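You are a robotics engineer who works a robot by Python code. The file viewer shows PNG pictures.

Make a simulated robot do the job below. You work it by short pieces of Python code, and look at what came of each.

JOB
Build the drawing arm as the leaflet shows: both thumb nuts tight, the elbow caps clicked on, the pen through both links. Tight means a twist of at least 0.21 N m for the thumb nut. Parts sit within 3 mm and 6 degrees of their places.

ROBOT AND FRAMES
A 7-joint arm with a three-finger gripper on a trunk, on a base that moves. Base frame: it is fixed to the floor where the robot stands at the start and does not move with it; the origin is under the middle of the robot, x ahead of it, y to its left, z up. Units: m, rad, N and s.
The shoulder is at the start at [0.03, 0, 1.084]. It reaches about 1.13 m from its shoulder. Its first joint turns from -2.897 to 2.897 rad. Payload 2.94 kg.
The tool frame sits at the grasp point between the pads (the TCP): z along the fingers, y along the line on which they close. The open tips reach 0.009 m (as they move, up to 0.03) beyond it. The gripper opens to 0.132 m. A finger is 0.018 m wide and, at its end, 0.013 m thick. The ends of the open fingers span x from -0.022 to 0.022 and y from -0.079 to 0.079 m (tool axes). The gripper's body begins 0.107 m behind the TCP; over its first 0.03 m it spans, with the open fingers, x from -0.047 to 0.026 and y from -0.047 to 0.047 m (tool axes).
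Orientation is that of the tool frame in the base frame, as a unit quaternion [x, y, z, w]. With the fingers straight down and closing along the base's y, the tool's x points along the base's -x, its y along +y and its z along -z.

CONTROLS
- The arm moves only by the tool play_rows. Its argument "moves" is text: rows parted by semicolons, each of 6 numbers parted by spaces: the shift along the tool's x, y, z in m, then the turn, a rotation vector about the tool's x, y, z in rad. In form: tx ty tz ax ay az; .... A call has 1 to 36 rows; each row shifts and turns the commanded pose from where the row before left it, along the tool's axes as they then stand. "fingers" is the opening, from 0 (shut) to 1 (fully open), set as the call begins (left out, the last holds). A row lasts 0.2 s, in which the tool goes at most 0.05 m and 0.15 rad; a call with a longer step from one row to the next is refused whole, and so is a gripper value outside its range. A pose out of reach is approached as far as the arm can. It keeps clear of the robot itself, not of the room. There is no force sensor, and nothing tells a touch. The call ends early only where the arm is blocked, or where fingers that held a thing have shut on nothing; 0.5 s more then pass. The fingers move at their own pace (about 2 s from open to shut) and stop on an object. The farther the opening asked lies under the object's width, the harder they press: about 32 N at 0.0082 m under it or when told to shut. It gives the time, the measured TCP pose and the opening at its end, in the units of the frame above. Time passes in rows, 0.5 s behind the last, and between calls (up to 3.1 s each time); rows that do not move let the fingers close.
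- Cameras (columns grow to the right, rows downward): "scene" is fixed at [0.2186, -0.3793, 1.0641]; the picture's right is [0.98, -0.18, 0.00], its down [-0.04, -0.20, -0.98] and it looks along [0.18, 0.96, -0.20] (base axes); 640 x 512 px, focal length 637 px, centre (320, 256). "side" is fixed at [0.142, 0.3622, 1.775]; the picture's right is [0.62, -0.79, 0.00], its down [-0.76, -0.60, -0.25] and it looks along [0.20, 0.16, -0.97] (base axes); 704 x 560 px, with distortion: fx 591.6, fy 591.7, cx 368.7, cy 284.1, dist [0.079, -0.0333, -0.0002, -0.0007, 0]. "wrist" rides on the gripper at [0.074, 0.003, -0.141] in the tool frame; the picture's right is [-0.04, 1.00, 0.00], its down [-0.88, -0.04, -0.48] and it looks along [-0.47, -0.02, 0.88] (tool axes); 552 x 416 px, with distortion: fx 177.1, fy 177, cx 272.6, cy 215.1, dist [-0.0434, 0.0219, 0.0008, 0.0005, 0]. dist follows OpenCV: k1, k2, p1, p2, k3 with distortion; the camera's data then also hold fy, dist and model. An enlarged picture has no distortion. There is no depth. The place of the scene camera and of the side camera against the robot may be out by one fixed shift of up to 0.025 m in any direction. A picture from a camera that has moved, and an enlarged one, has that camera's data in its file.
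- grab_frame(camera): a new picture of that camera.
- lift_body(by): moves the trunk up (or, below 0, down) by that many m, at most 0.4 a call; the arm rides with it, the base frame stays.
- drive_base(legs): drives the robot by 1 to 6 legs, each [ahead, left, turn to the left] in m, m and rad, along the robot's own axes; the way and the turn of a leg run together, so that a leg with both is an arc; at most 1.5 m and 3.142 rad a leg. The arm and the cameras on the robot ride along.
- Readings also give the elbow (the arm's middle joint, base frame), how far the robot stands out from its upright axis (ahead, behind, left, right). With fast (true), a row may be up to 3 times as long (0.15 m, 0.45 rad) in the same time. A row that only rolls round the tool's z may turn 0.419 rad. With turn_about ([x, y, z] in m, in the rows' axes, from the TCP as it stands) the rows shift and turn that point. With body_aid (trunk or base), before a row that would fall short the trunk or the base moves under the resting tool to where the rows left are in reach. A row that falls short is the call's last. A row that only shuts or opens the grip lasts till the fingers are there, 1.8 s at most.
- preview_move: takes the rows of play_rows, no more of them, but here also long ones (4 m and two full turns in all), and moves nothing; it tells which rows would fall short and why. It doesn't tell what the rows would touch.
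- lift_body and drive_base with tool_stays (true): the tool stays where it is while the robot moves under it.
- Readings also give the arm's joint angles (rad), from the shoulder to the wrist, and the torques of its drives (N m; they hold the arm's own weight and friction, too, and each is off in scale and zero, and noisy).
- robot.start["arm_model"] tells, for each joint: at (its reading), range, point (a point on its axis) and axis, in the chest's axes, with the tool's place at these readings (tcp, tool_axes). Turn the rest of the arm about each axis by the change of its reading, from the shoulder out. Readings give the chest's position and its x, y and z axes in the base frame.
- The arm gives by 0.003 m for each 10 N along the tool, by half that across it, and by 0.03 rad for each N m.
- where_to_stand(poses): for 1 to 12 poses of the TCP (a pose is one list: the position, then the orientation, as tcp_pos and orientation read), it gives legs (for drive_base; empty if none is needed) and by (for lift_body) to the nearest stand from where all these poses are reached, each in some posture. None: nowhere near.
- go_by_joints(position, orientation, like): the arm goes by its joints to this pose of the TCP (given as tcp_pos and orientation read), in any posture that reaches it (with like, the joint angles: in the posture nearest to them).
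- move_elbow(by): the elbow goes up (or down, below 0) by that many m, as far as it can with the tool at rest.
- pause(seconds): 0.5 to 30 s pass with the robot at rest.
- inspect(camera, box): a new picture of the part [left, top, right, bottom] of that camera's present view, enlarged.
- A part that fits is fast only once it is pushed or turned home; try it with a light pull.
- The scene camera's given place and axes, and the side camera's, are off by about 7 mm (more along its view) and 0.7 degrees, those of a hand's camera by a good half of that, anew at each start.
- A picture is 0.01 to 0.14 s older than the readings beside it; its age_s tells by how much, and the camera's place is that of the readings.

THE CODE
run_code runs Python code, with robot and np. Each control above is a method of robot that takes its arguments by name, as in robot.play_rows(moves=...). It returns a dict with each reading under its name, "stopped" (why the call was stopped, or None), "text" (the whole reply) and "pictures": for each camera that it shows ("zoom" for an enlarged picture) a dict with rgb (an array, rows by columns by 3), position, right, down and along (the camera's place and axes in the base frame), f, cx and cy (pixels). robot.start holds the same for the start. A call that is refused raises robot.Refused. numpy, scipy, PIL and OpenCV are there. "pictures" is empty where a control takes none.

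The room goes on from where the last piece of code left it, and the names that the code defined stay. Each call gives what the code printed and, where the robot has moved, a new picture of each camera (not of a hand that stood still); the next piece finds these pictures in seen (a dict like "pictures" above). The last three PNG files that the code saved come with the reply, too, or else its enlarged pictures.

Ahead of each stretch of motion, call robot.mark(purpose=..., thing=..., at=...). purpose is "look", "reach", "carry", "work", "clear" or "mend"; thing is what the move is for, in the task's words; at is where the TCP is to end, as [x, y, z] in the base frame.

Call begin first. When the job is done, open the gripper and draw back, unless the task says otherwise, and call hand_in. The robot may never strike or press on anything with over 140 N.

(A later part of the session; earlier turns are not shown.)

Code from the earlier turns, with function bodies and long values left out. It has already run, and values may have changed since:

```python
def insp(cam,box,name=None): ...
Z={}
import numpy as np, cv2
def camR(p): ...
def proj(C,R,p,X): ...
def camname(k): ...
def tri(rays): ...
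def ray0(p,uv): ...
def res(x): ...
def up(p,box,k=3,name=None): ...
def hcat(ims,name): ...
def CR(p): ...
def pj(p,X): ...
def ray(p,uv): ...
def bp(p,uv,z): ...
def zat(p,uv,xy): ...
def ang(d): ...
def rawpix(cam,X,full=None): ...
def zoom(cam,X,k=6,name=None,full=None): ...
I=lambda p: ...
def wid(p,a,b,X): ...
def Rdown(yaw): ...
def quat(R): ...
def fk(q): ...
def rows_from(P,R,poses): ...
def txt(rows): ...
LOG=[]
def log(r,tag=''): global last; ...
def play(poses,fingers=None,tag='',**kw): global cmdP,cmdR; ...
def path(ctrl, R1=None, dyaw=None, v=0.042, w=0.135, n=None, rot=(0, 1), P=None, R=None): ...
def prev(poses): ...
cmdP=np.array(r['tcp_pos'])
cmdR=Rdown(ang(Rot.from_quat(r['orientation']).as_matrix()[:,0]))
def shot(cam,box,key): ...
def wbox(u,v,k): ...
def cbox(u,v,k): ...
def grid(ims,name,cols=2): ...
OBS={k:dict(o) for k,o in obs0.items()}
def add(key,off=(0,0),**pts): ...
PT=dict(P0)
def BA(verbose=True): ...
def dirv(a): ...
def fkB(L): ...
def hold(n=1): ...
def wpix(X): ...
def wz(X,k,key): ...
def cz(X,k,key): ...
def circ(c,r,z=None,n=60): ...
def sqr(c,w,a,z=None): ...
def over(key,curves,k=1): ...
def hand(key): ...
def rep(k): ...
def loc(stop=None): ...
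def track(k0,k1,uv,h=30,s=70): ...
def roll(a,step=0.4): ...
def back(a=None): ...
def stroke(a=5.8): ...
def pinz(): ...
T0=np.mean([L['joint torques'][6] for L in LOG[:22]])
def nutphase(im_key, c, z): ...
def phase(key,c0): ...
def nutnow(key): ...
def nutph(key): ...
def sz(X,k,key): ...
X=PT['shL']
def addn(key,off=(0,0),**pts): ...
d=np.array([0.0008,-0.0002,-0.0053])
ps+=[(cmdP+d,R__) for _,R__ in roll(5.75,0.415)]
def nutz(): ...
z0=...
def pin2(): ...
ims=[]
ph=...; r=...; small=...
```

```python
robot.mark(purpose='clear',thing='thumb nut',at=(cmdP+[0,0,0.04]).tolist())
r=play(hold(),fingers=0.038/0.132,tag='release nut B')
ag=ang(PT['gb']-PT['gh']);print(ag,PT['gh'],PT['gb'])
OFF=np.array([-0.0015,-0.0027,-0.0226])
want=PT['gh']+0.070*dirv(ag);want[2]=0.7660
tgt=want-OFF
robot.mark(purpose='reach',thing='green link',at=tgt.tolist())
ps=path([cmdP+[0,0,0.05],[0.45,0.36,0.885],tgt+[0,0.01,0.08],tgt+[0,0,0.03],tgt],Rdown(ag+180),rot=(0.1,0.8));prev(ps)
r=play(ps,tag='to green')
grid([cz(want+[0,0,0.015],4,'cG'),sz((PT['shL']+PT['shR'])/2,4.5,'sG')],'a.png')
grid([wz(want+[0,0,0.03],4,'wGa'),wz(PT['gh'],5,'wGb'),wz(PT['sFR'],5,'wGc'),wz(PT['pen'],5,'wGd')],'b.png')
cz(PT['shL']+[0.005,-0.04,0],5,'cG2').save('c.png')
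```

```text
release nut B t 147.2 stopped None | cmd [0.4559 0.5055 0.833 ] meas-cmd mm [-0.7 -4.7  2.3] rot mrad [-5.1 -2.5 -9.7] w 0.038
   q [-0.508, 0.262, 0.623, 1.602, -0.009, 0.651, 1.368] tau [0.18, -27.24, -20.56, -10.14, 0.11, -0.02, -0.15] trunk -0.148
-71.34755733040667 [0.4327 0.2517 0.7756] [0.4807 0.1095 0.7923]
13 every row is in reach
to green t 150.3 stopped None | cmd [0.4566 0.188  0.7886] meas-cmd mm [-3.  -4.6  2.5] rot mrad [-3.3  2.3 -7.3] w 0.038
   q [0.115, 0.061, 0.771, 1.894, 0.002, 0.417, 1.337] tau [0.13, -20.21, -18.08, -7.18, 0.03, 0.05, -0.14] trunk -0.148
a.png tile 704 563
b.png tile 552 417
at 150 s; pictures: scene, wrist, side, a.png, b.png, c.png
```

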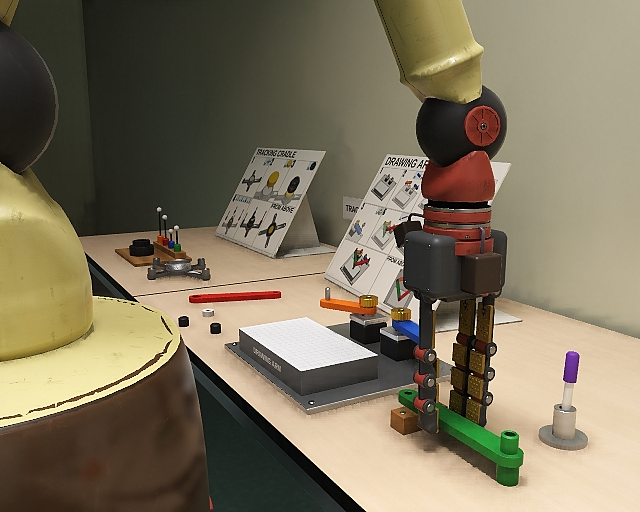

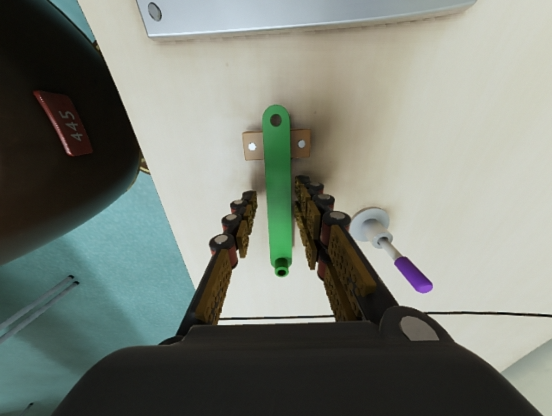

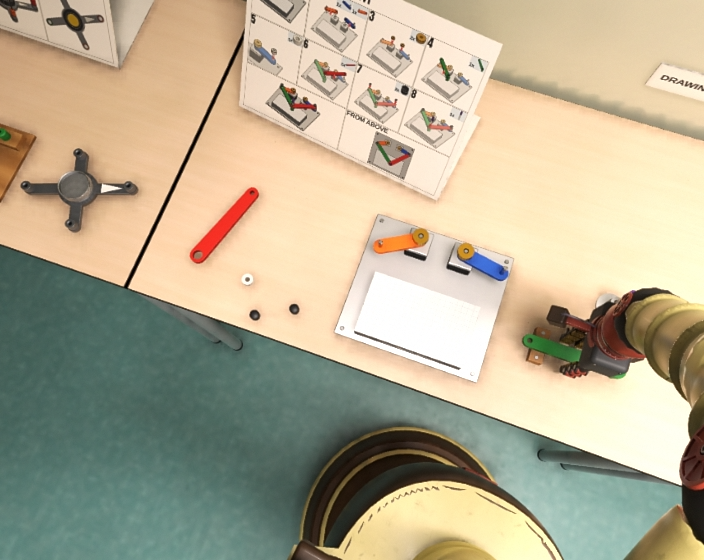

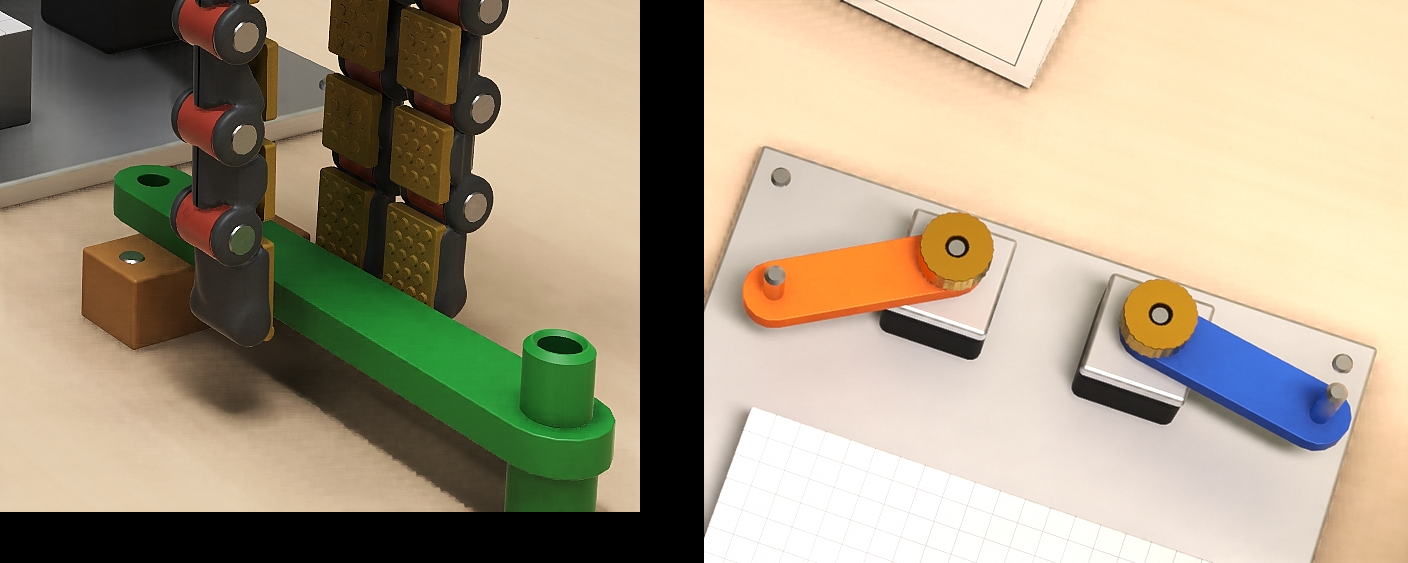

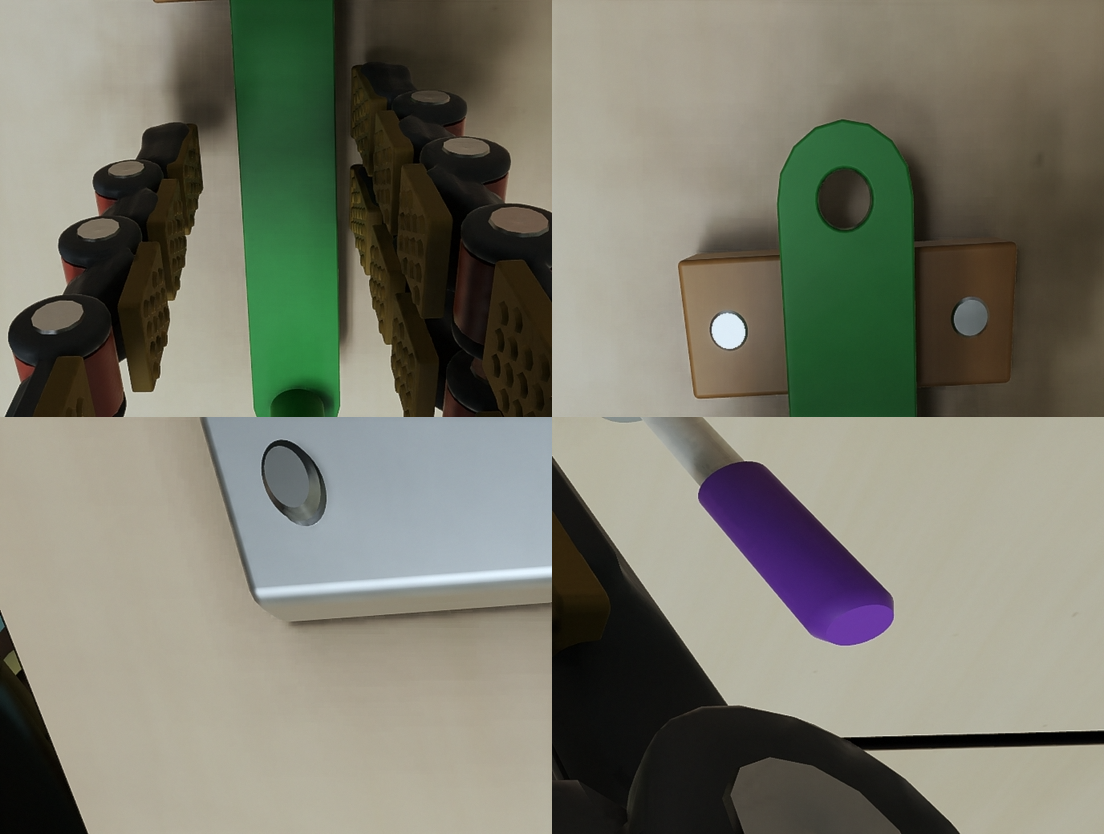

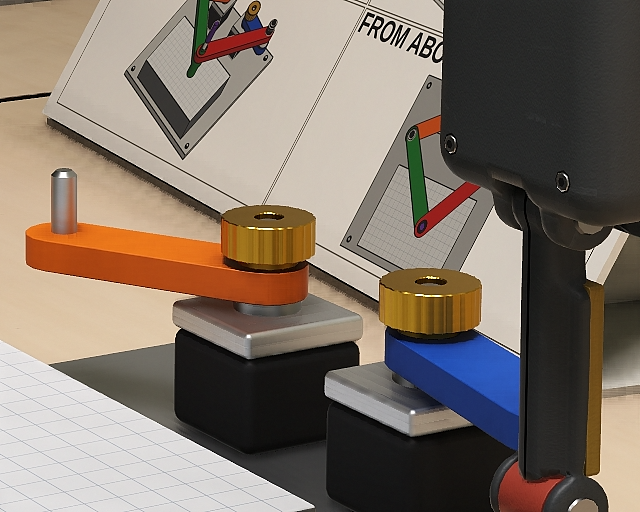

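```python
addn('wGb',(552,0),gh=(845,199));addn('wGc',(0,417),sFR=(286,476));addn('wGd',(552,417),pen=(862.5,624.5))
add('sG',(704,0),eL2=(775.5,273.5),eR2=(1338,391));add('cG2',eL2=(64,170))
t_,R_=loc();print(R_.T@(PT['gh']-t_),R_.T@(PT['gb']-t_))
PT['eL2']=tri([ray(Z[k],OBS[k]['eL2']) for k in('sG','cG2')]);PT['eR2']=tri([ray(Z[k],OBS[k]['eR2']) for k in('w48e','c45n','sG')])
for a,b in(('shL','eL2'),('shR','eR2')):d=PT[b]-PT[a];print(PT[b],np.linalg.norm(d[:2]),ang(d))
def penxy():
    a,b=PT['eL2'][:2],PT['eR2'][:2];m=(a+b)/2;d=b-a;L=np.linalg.norm(d);nn=np.array([d[1],-d[0]])/L;return m+nn*np.sqrt(.15**2-L*L/4)
print(penxy(),ang(penxy()-PT['eL2'][:2]),ang(penxy()-PT['eR2'][:2]))
grid([wz(PT['gb'],6,'wGe'),sz(PT['eL2'],14,'sG2')],'a.png')
```

```text
res sG eR2 [-0.1  1.5]
wGb tip [0.4528 0.1833 0.7668] -cmd [ -3.9  -4.7 -21.8] -read [ -0.8  -0.1 -24.3] rot [ 1.5  1.4 -7.4]
   eL2 [0.4013 0.5475 0.825 ] in hand [ 0.3621  0.065  -0.0575]
[ 0.0712  0.0024 -0.0086] [-0.0788  0.0035 -0.0257]
[0.4013 0.5475 0.825 ] 0.06967844293425572 138.8735160878108
[0.4896 0.3567 0.8351] 0.0699421259411265 -81.54455025267416
[0.3484 0.4072] -110.68187071449363 160.33416032674728
a.png tile 704 563
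at 150 s; pictures: a.png
```

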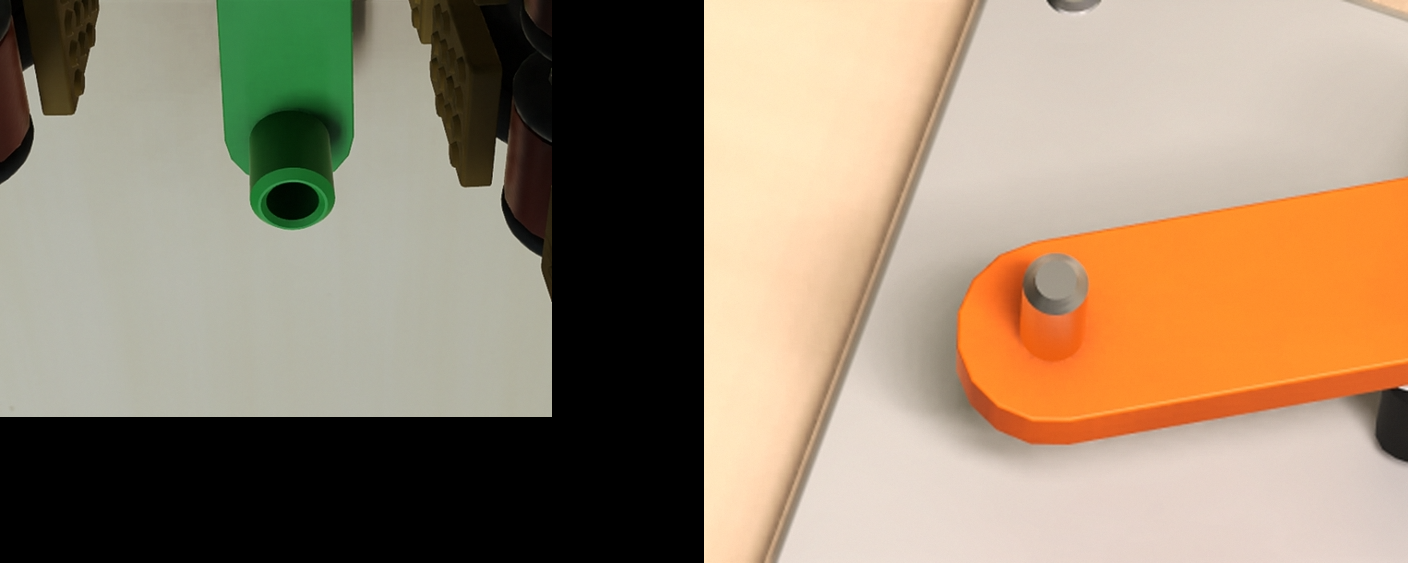

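```python
add('sG2',(704,0),eL2=(1056.5,280))
r=play([(cmdP+cmdR@[0,0.003,0.0008],cmdR)]*4,fingers=0.0,tag='close green')
grid([wz(PT['gb'],6,'wHe'),wz(PT['gh'],5,'wHb'),wz(PT['sFR'],5,'wHc'),wz(PT['pen'],5,'wHd')],'b.png')
cz(want+[0,0,0.015],4,'cH').save('a.png')
```

```text
close green t 151.7 stopped None | cmd [0.4595 0.189  0.7878] meas-cmd mm [-3.  -4.3  2.7] rot mrad [-3.3  2.3 -7.3] w 0.0243
   q [0.112, 0.07, 0.77, 1.883, -0.002, 0.421, 1.344] tau [-0.61, -18.64, -16.79, -7.12, 0.02, 0.06, -0.01] trunk -0.148
b.png tile 552 417
at 152 s; pictures: scene, wrist, side, b.png, a.png
```

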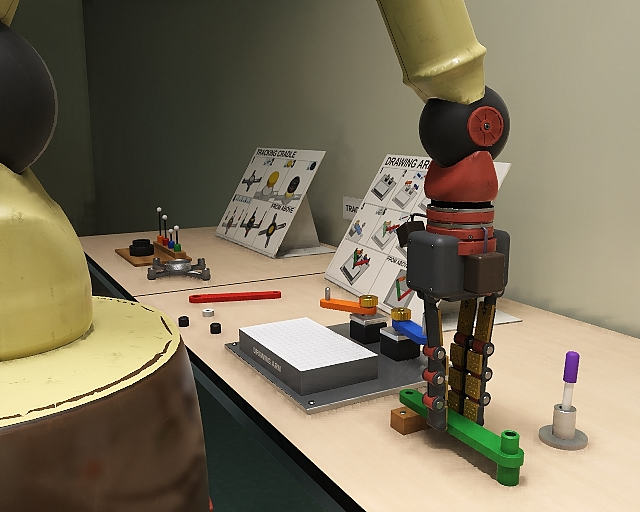

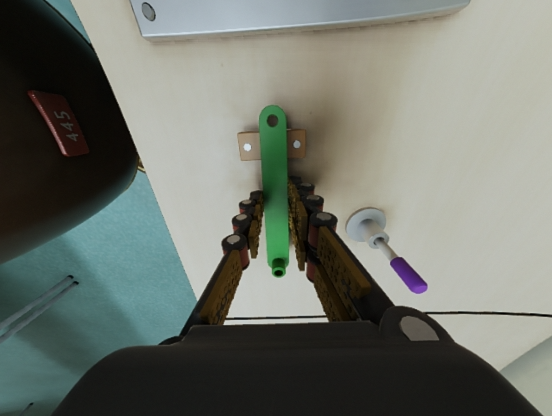

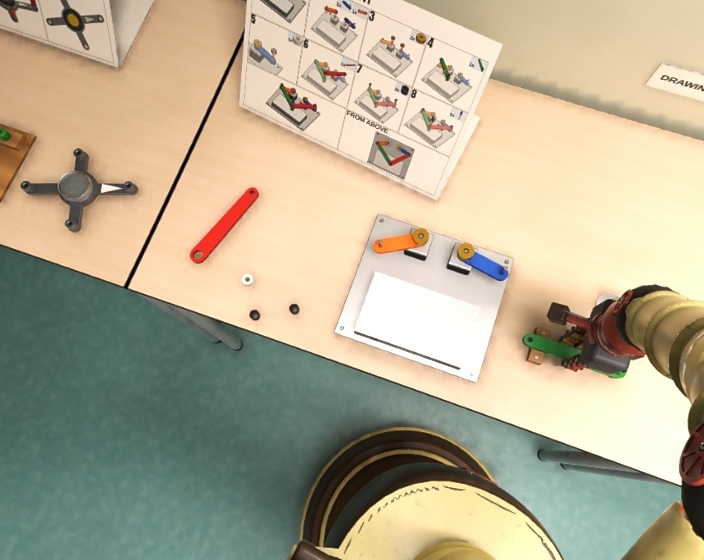

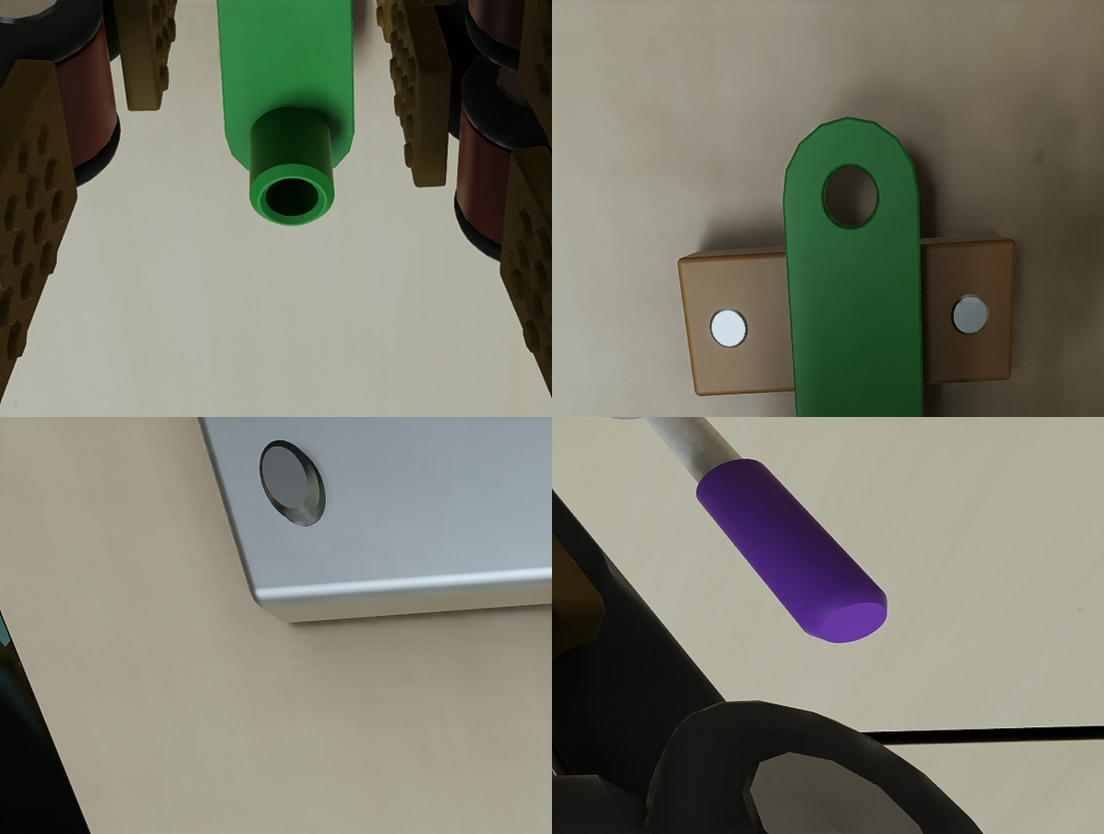

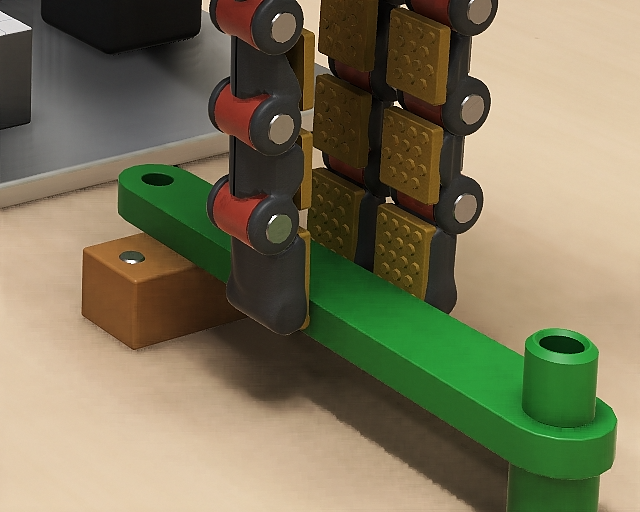

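```python
addn('wHe',gb_=(292,197));addn('wHb',(552,0),gh_=(850.5,196));addn('wHc',(0,417),sFR=(284,476));addn('wHd',(552,417),pen=(856,622));addn('cH',gh_=(157,179.5),gb_=(562.5,344))
t_,R_=loc();n=len(LOG)
hT=R_.T@(PT['gh_%d'%n]-t_);bT=R_.T@(PT['gb_%d'%n]-t_)
PT['eL2']=tri([ray(Z[k],OBS[k]['eL2']) for k in('sG2','cG2')]);print(PT['eL2'])
yawT=ang(Rdown(0)@(hT-bT));print(yawT)
R1=Rdown(ang(PT['eL2'][:2]-penxy())-yawT+0.3)
want=np.r_[PT['eL2'][:2],0.825+0.010+0.005]
tgt=want-R1@hT-np.array([-0.003,-0.0035,-0.0222])
robot.mark(purpose='carry',thing='green link',at=(tgt-[0,0,0.024]).tolist())
ps=path([cmdP+[0,0,0.085],[0.39,0.40,0.885],tgt+[0,0,0.025],tgt],R1,rot=(0.1,0.9));prev(ps)
r=play(ps,tag='green over pin')
X=PT['eL2'];Pn=np.r_[penxy(),0.8323]
grid([wz(Pn+[0,0,0.024],6,'wIe'),wz(X,8,'wIb'),wz(PT['pFL'],5,'wIc'),wz((PT['shL']+PT['shR'])/2,3.6,'wId')],'b.png')
grid([cz(X+[-0.025,-0.07,0.01],6.4,'cI'),sz(X,14,'sI')],'a.png')
```

```text
wHe tip [0.4568 0.1847 0.7666] -cmd [ -2.7  -4.3 -21.2] -read [  0.3  -0.  -23.9] rot [ 1.1  1.3 -7.5]
   gb_67 [0.4817 0.11   0.7917] in hand [-0.0787  0.0003 -0.0253]
   gh_67 [0.4341 0.252  0.7754] in hand [ 0.071  -0.0005 -0.0087]
[0.4013 0.5475 0.825 ]
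0.2805647448399341
12 every row is in reach
green over pin t 154.5 stopped None | cmd [0.3797 0.4844 0.8535] meas-cmd mm [-0.9 -4.1  0.5] rot mrad [-3.9  2.2 -5.2] w 0.0243
   q [-0.576, 0.087, 0.658, 1.787, 0.002, 0.611, 2.712] tau [-0.19, -22.14, -19.87, -10.24, 0.02, 0.14, -0.13] trunk -0.148
b.png tile 552 417
a.png tile 704 563
at 155 s; pictures: scene, wrist, side, b.png, a.png
```

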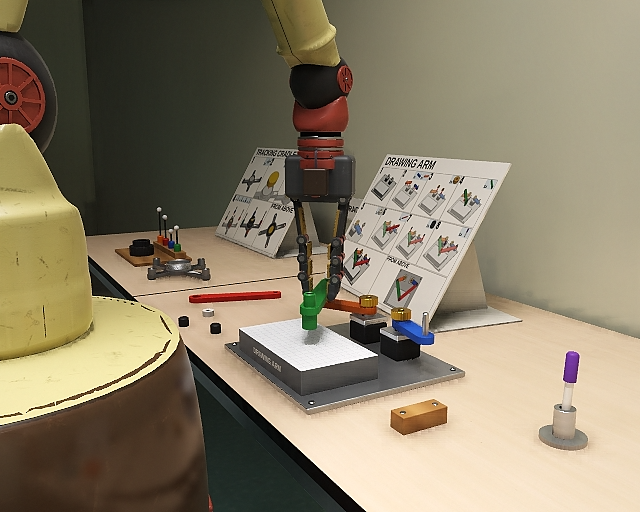

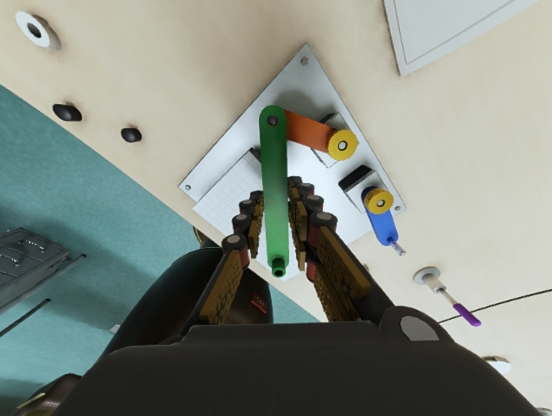

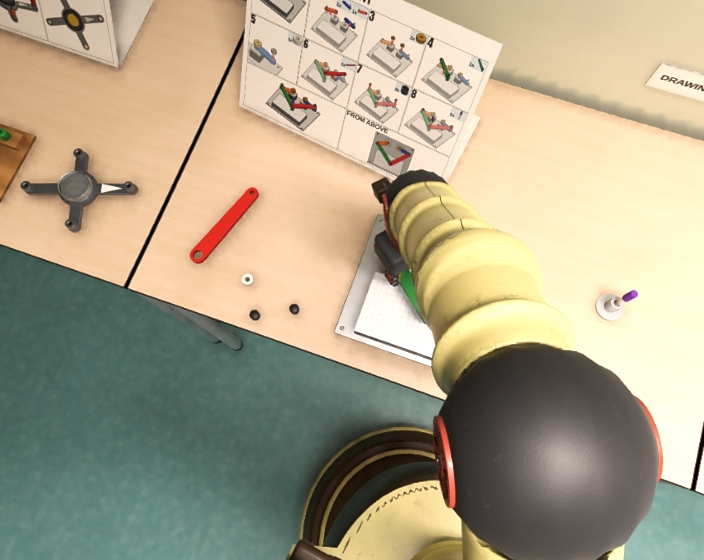

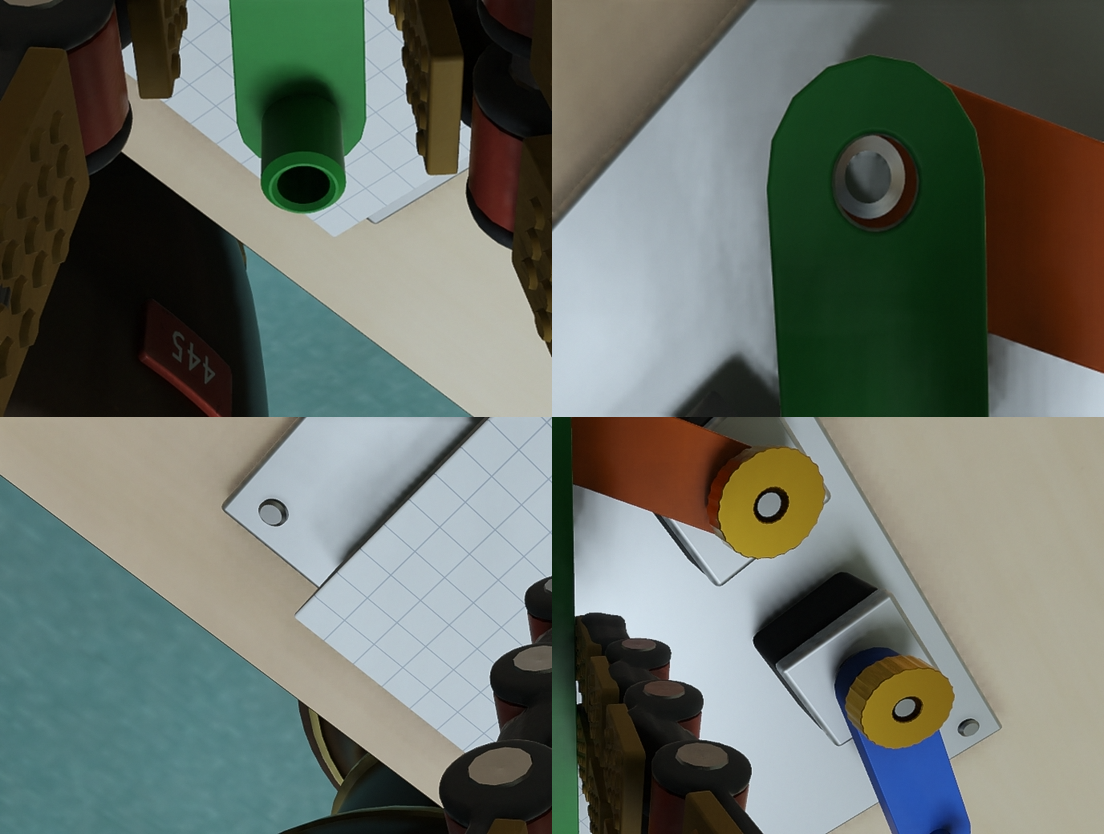

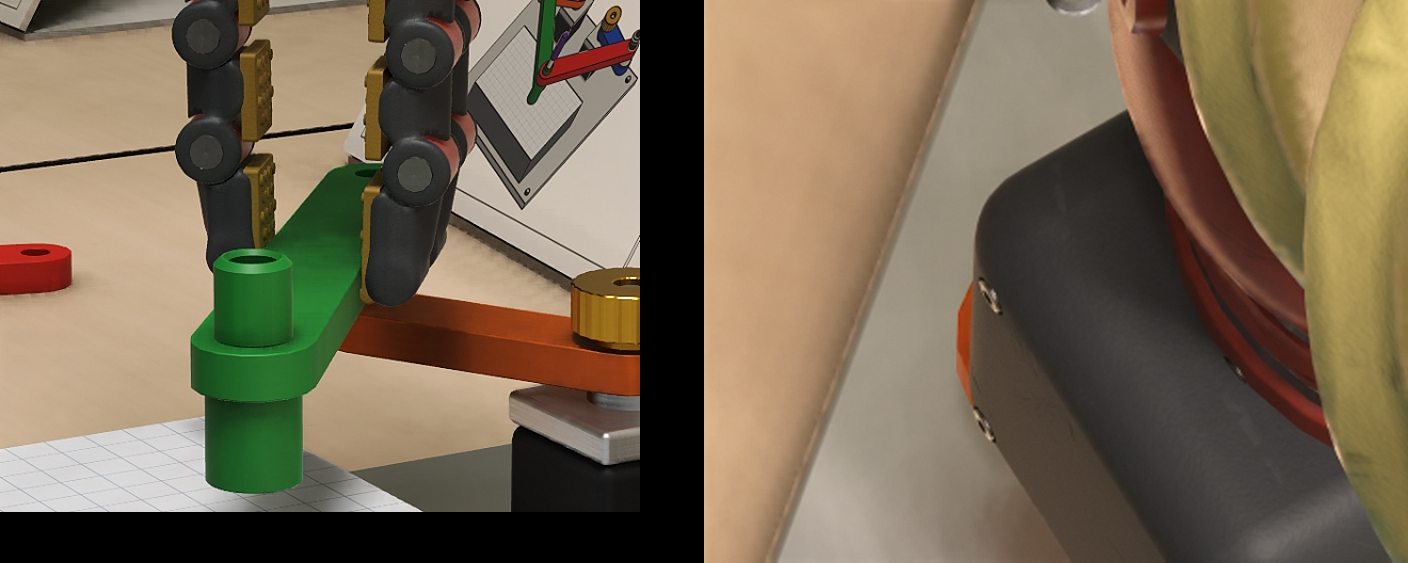

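```python
addn('wIe',gb_=(303.5,184.7),pFR=(335,237));addn('wIb',(552,0),gh_=(876,182),eL2=(868.5,177));addn('wIc',(0,417),pFL=(295.5,617.5),sFL=(271.5,515));addn('wId',(552,417),shL=(769.7,504.5),shR=(905.7,707.5),sBR=(969.5,729.5))
addn('cI',gb_=(253.5,257.3),gh_=(371,173.5))
t_,R_=loc();n=len(LOG)
print('hole err',PT['eL2']-PT['gh_%d'%n],'boss err',penxy()-PT['gb_%d'%n][:2],ang(PT['gh_%d'%n]-PT['gb_%d'%n]),ang(PT['eL2'][:2]-penxy()))
grid([wz(PT['sp'],6,'wIs'),wz((PT['cA']+PT['cB'])/2,4.5,'wIt'),wz(PT['eR2'],6,'wIu'),wz(PT['sBL'],6,'wIv')],'a.png')
```

```text
res wIb eL2 [2.1 0.8]
  res wIc pFL [-1.2 -0.3]
  res cI gh_68 [1.3 0. ]
wIe tip [0.3766 0.4806 0.8291] -cmd [ -3.1  -3.8 -24.4] -read [ -2.2   0.3 -24.9] rot [-1.5  0.7 -6. ]
   gb_68 [0.3487 0.4074 0.8546] in hand [-0.0784  0.0002 -0.0253]
   gh_68 [0.4016 0.547  0.8371] in hand [ 0.071  -0.0004 -0.0081]
hole err [-0.0003  0.0005 -0.0122] boss err [-0.0003 -0.0002] 69.25216303184752 69.34375770232612
a.png tile 552 417
at 155 s; pictures: a.png
```

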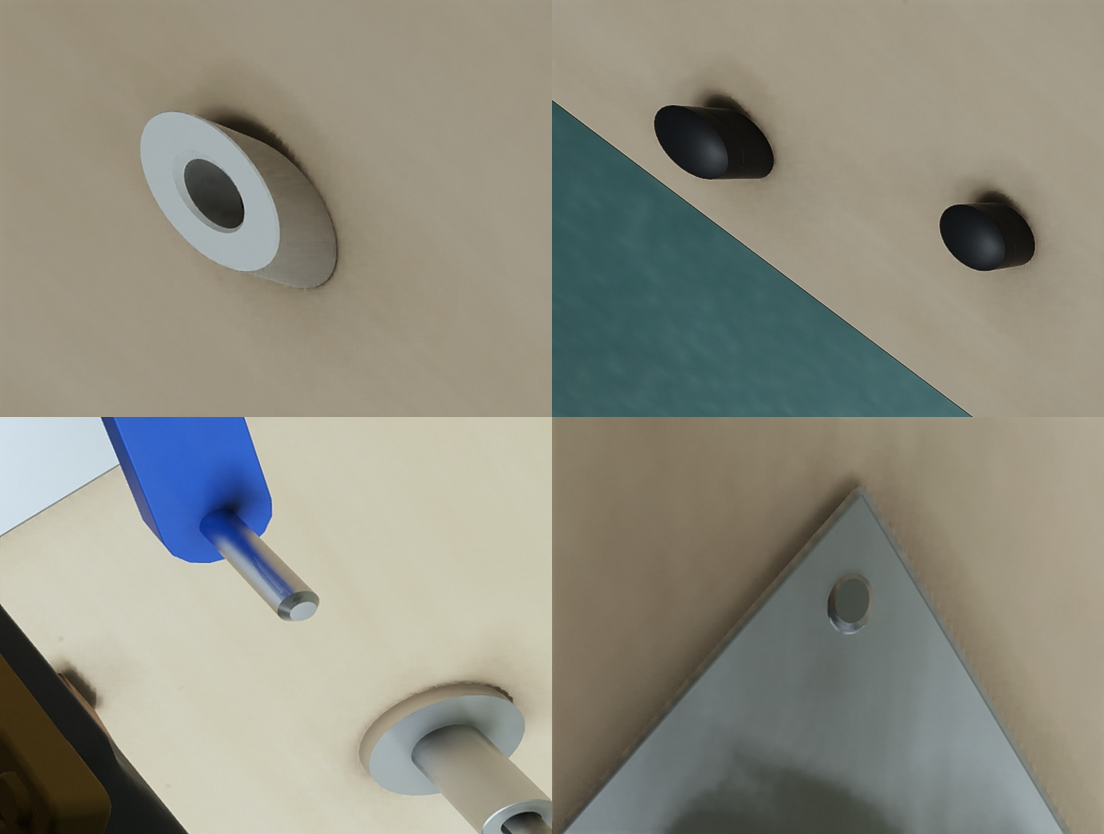

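```python
addn('wIs',sp=(209.5,191.3));addn('wIu',(0,417),eR2=(303,610.5));addn('wIv',(552,417),sBL=(852.5,599.5))
d=np.array([-0.0005,0.0006,-0.008])
r=play([(cmdP+[d[0],d[1],z],cmdR) for z in(-0.001,-0.003,-0.0055,-0.008)],tag='lower green')
cz(X+[-0.025,-0.07,0.01],6.4,'cJ');u=track('cI','cJ',(253.5,265),22,60)-[0,7.7];zb=zat(Z['cJ'],u,Pn);print(zb,fkB(LOG[-1])[0]-fkB(LOG[-2])[0])
grid([I(Z['cJ']),wz(X,8,'wJ')],'a.png')
```

```text
lower green t 155.7 stopped None | cmd [0.3792 0.485  0.8455] meas-cmd mm [ 0.1 -3.2 -0.5] rot mrad [-7.3  7.1  0.3] w 0.0243
   q [-0.578, 0.101, 0.665, 1.778, 0.002, 0.6, 2.71] tau [-0.1, -23.82, -21.22, -11.28, 0.01, -0.82, -0.01] trunk -0.148
[0.3487 0.4071 0.8464] [ 0.0007  0.0022 -0.0075]
a.png tile 640 512
at 156 s; pictures: scene, wrist, side, a.png
```

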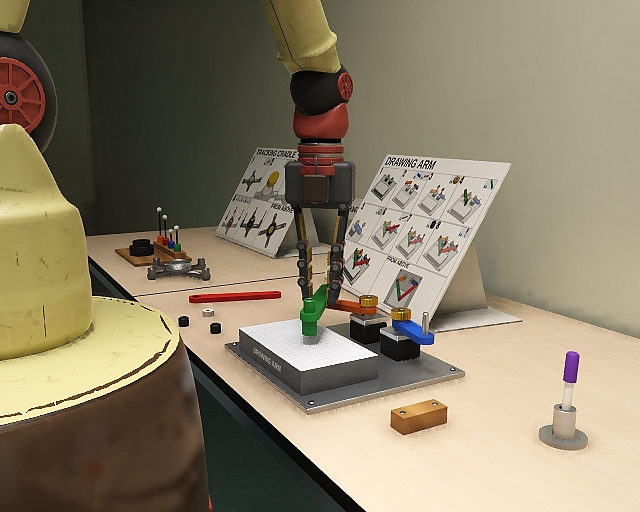

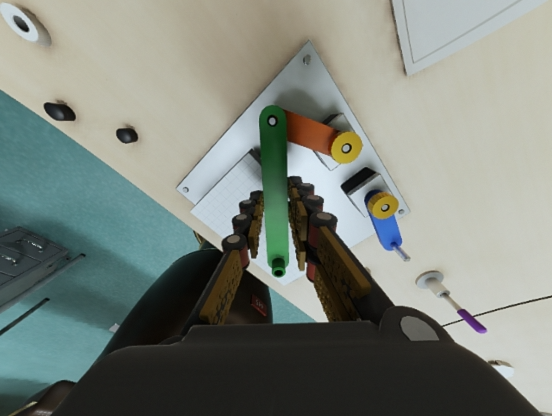

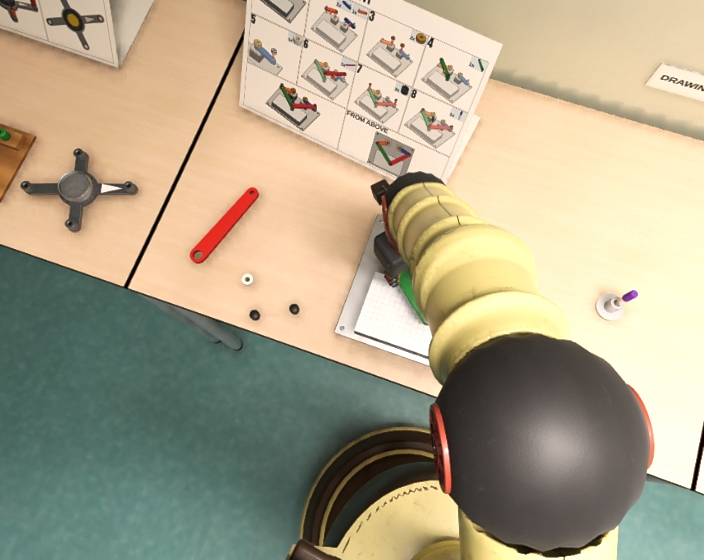

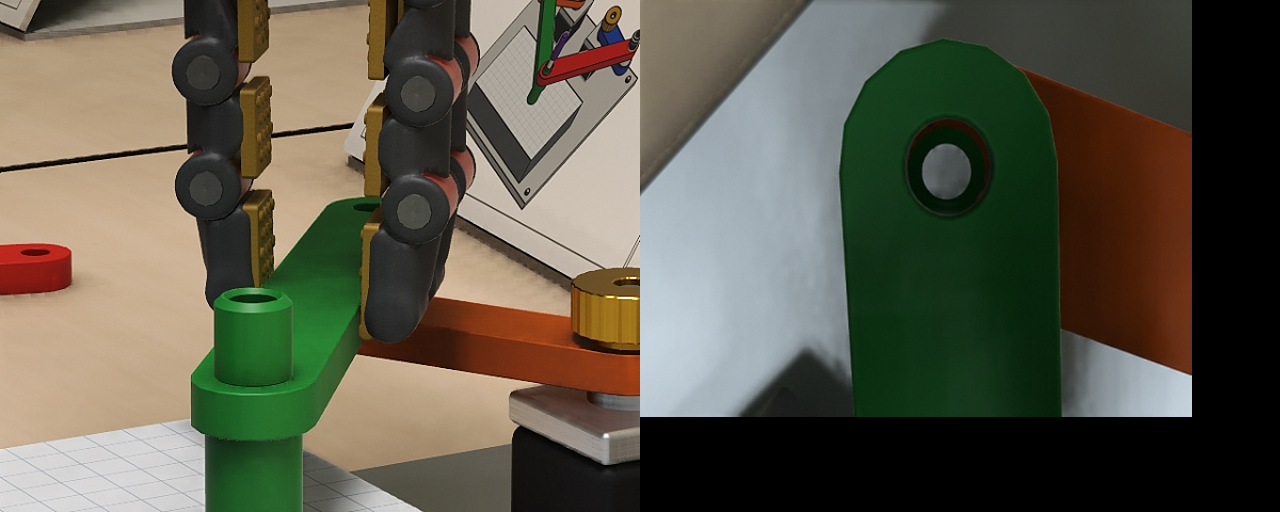

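```python
d=cmdR@np.array([-0.0006,-0.0003,0.0153])
r=play(path([cmdP+[d[0],d[1],-0.004],cmdP+d],v=0.005),tag='seat green')
cz(X+[-0.025,-0.07,0.0],6.4,'cK');u=track('cI','cK',(253.5,265),22,120)-[0,7.7];zb=zat(Z['cK'],u,Pn);print(zb,fkB(LOG[-1])[0]-fkB(LOG[-2])[0])
grid([I(Z['cK']),wz(X,8,'wK')],'a.png')
```

```text
seat green t 156.9 stopped None | cmd [0.3787 0.4846 0.8302] meas-cmd mm [ 0.7 -3.3  0.5] rot mrad [-1.8  6.1 -2.4] w 0.0243
   q [-0.576, 0.119, 0.681, 1.775, 0.005, 0.569, 2.705] tau [0.41, -21.41, -19.93, -10.86, -0.29, -0.28, 0.18] trunk -0.148
[0.349  0.4071 0.8326] [-0.001  -0.0016 -0.0146]
a.png tile 640 512
at 157 s; pictures: scene, wrist, side, a.png
```

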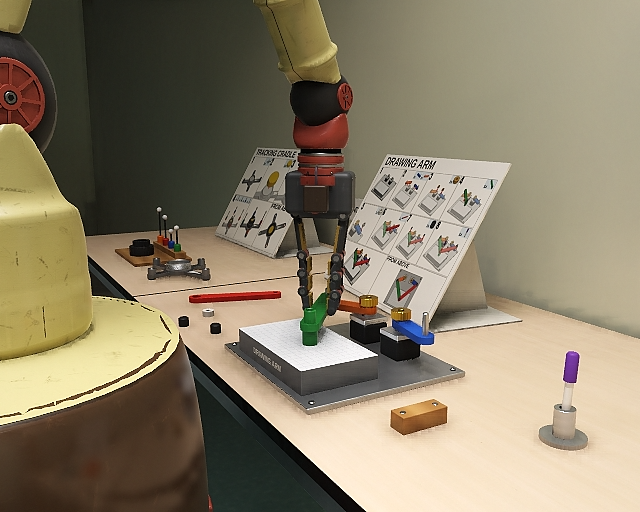

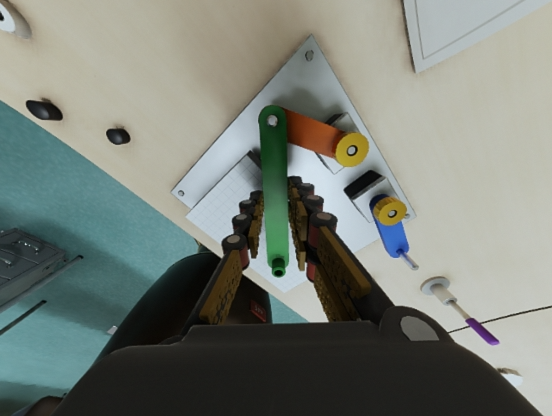

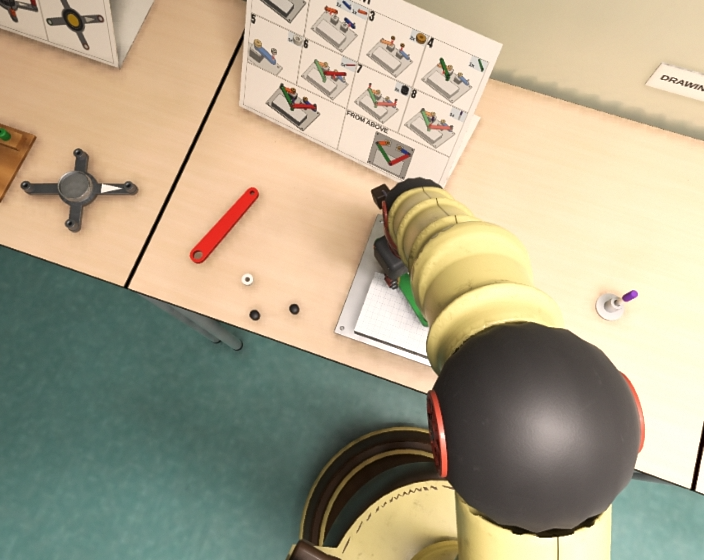

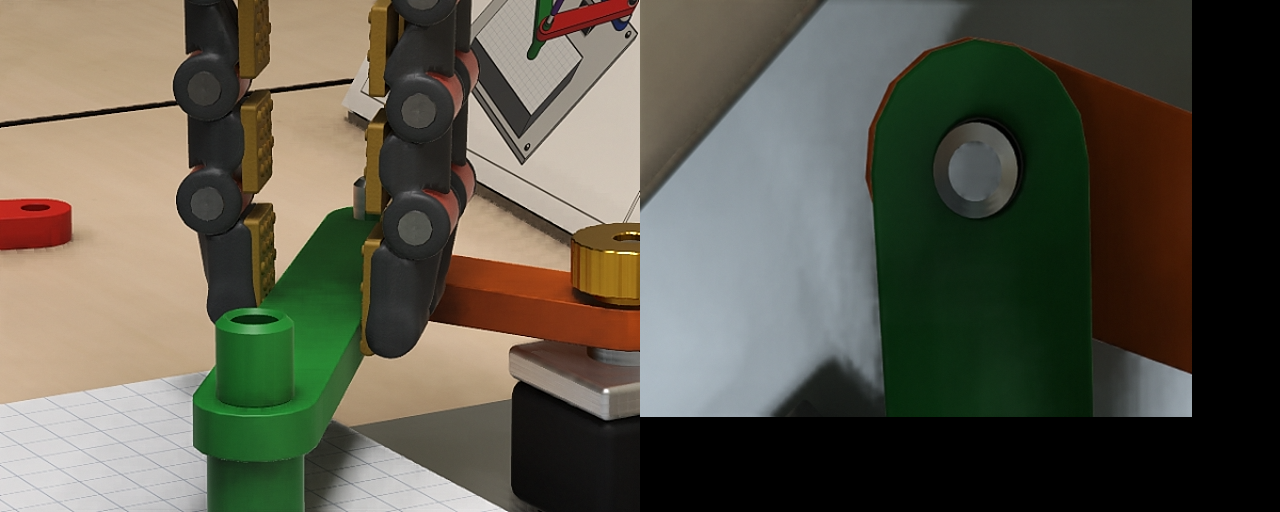

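```python
robot.mark(purpose='clear',thing='green link',at=(cmdP+[0,0,0.04]).tolist())
r=play(hold(),fingers=0.036/0.132,tag='release green')
OFF=np.array([-0.003,-0.003,-0.0232])
want=PT['sp'].copy();want[2]=0.7500
tgt=want-OFF
robot.mark(purpose='reach',thing='spacer',at=tgt.tolist())
ps=path([cmdP+[0,0,0.035],cmdP+[-0.004,0.005,0.055],[0.23,0.69,0.86],tgt+[0,0,0.03],tgt],Rdown(97),rot=(0.15,0.8));prev(ps)
r=play(ps,tag='to spacer')
grid([cz(want+[0,0,0.025],6.4,'cL'),wz(want+[0,0,0.02],4.5,'wLa')],'a.png')
grid([cz(Pn+[0.02,0.03,-0.015],6.4,'cL2'),sz((Pn+PT['eL2'])/2,4.5,'sL')],'b.png')
grid([wz(PT['rbig'],5,'wLb'),wz(PT['rsm'],5,'wLc')],'c.png')
```

```text
release green t 157.8 stopped None | cmd [0.3787 0.4846 0.8302] meas-cmd mm [ 2.  -4.8 -0.2] rot mrad [-4.9 -3.4 -9.6] w 0.0362
   q [-0.579, 0.119, 0.681, 1.777, -0.009, 0.562, 2.73] tau [-0.61, -22.89, -19.32, -9.12, -0.04, 0.07, -0.09] trunk -0.148
12 every row is in reach
to spacer t 161.0 stopped None | cmd [0.2234 0.7063 0.7732] meas-cmd mm [ 3.  -2.7 -0.8] rot mrad [ -1.5   1.3 -11.8] w 0.0362
   q [-1.047, 0.431, 0.625, 1.468, 0.0, 0.616, 2.707] tau [-0.16, -30.0, -21.56, -10.15, 0.05, 0.04, -0.11] trunk -0.148
a.png tile 640 512
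b.png tile 704 563
c.png tile 552 417
at 161 s; pictures: scene, wrist, side, a.png, b.png, c.png
```

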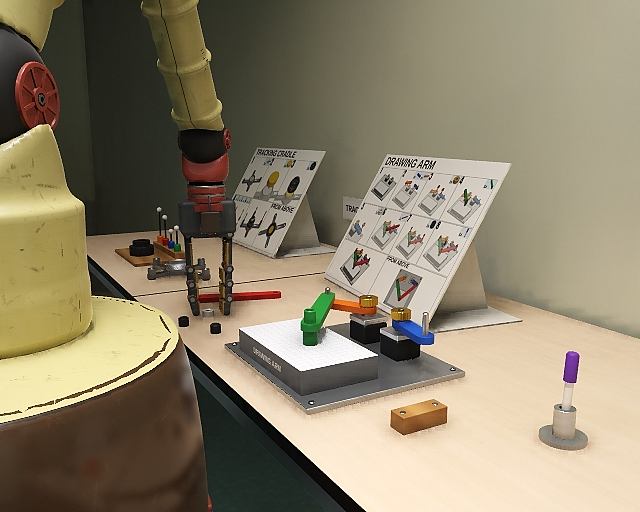

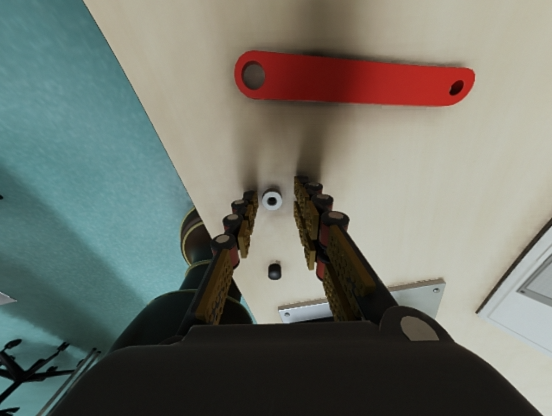

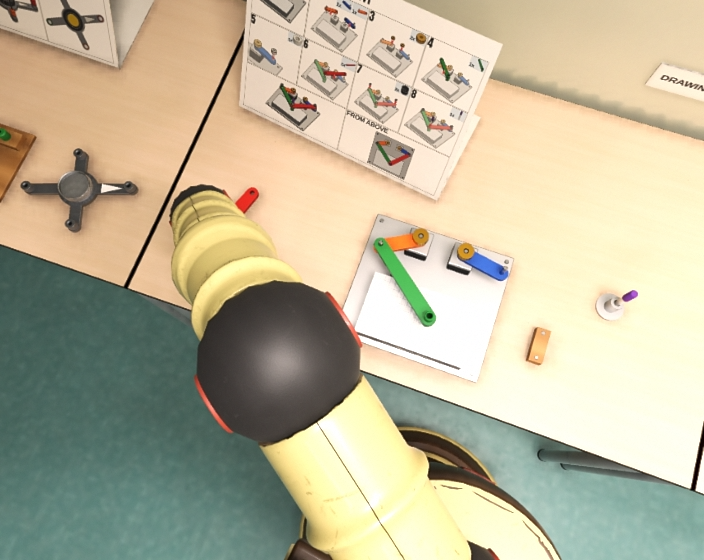

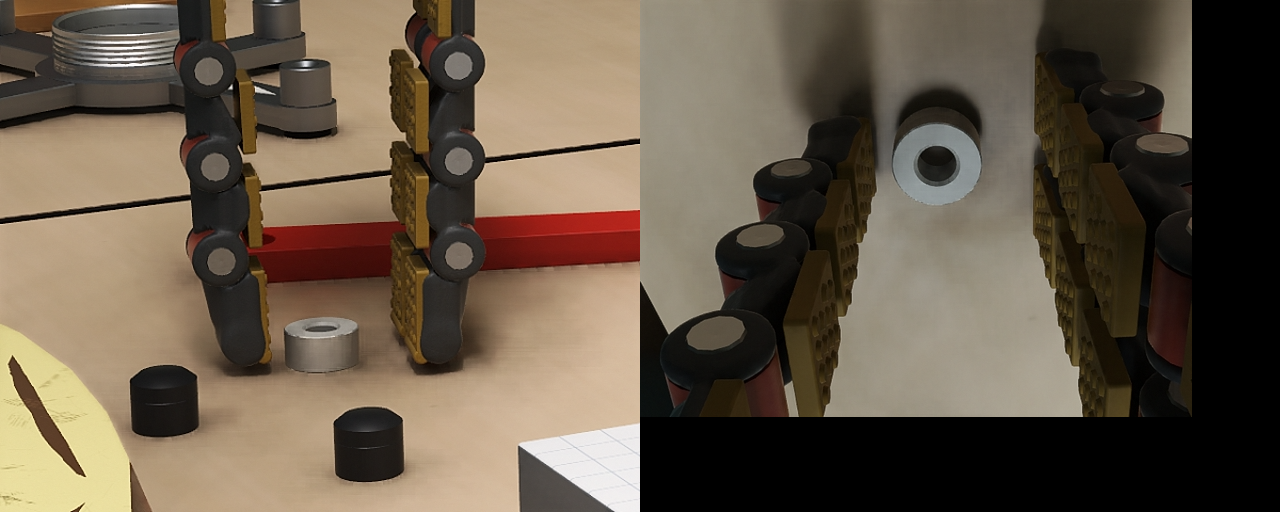

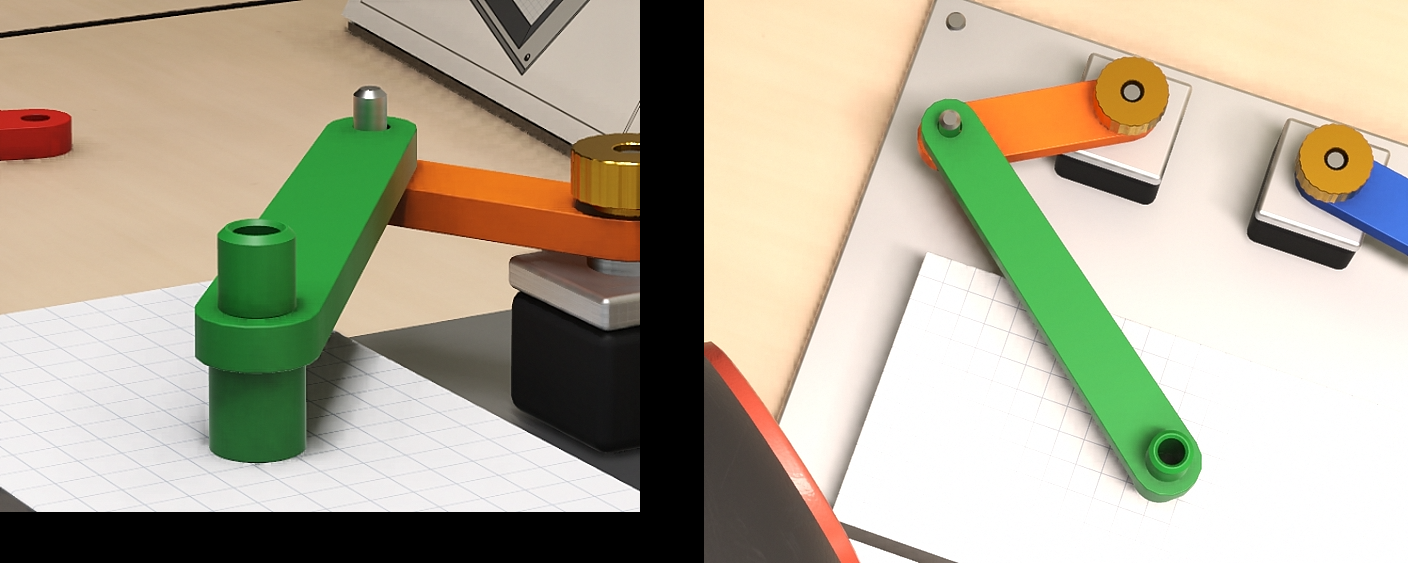

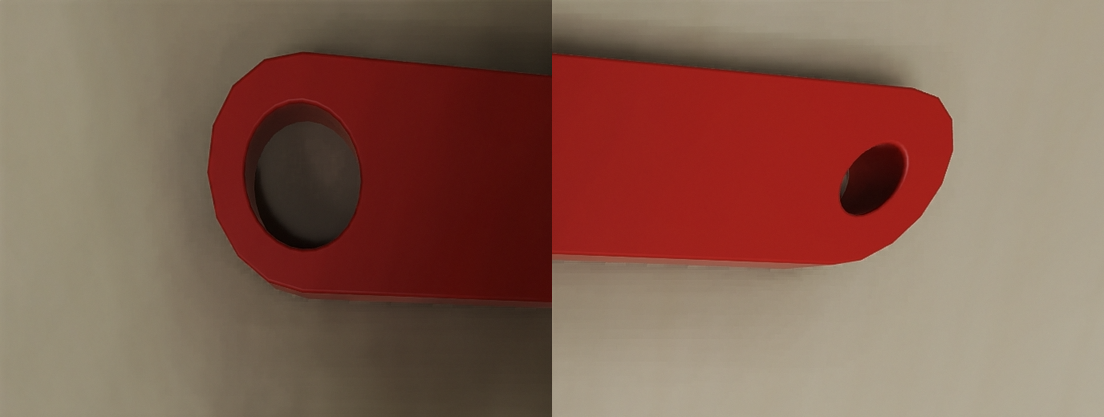

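```python
addn('wLa',(640,0),sp=(937,164));addn('wLb',rbig=(303,177));addn('wLc',(552,0),rsm=(874,179.5))
t_,R_=loc();e=R_.T@(PT['sp']-t_);print(e)
print('hinge check',pj(Z['cL'],[t_+R_@[-0.0218,0.0306,-0.0298],t_+R_@[-0.009,-0.0306,-0.0298]]),'seen (459.5,255) (221,261)')
PT['boss']=tri([ray(Z['cL2'],(256.5,228.5)),ray(Z['sL'],(1171.5-704,451))]);print(PT['boss'],penxy(),np.linalg.norm((PT['boss']-PT['eR2'])[:2]),np.linalg.norm((PT['boss']-PT['eL2'])[:2]))
```

```text
wLa tip [0.2242 0.7032 0.7485] -cmd [  0.8  -3.1 -24.7] -read [ -2.2  -0.4 -23.9] rot [  1.3  -0.3 -10.3]
[ 0.0005 -0.0037 -0.0069]
hinge check [[458.206  256.8209]
 [221.7512 262.93  ]] seen (459.5,255) (221,261)
[0.3493 0.4071 0.8324] [0.3484 0.4072] 0.1490923433752755 0.14974575683042027
at 161 s; pictures: none, as the robot has not moved
```

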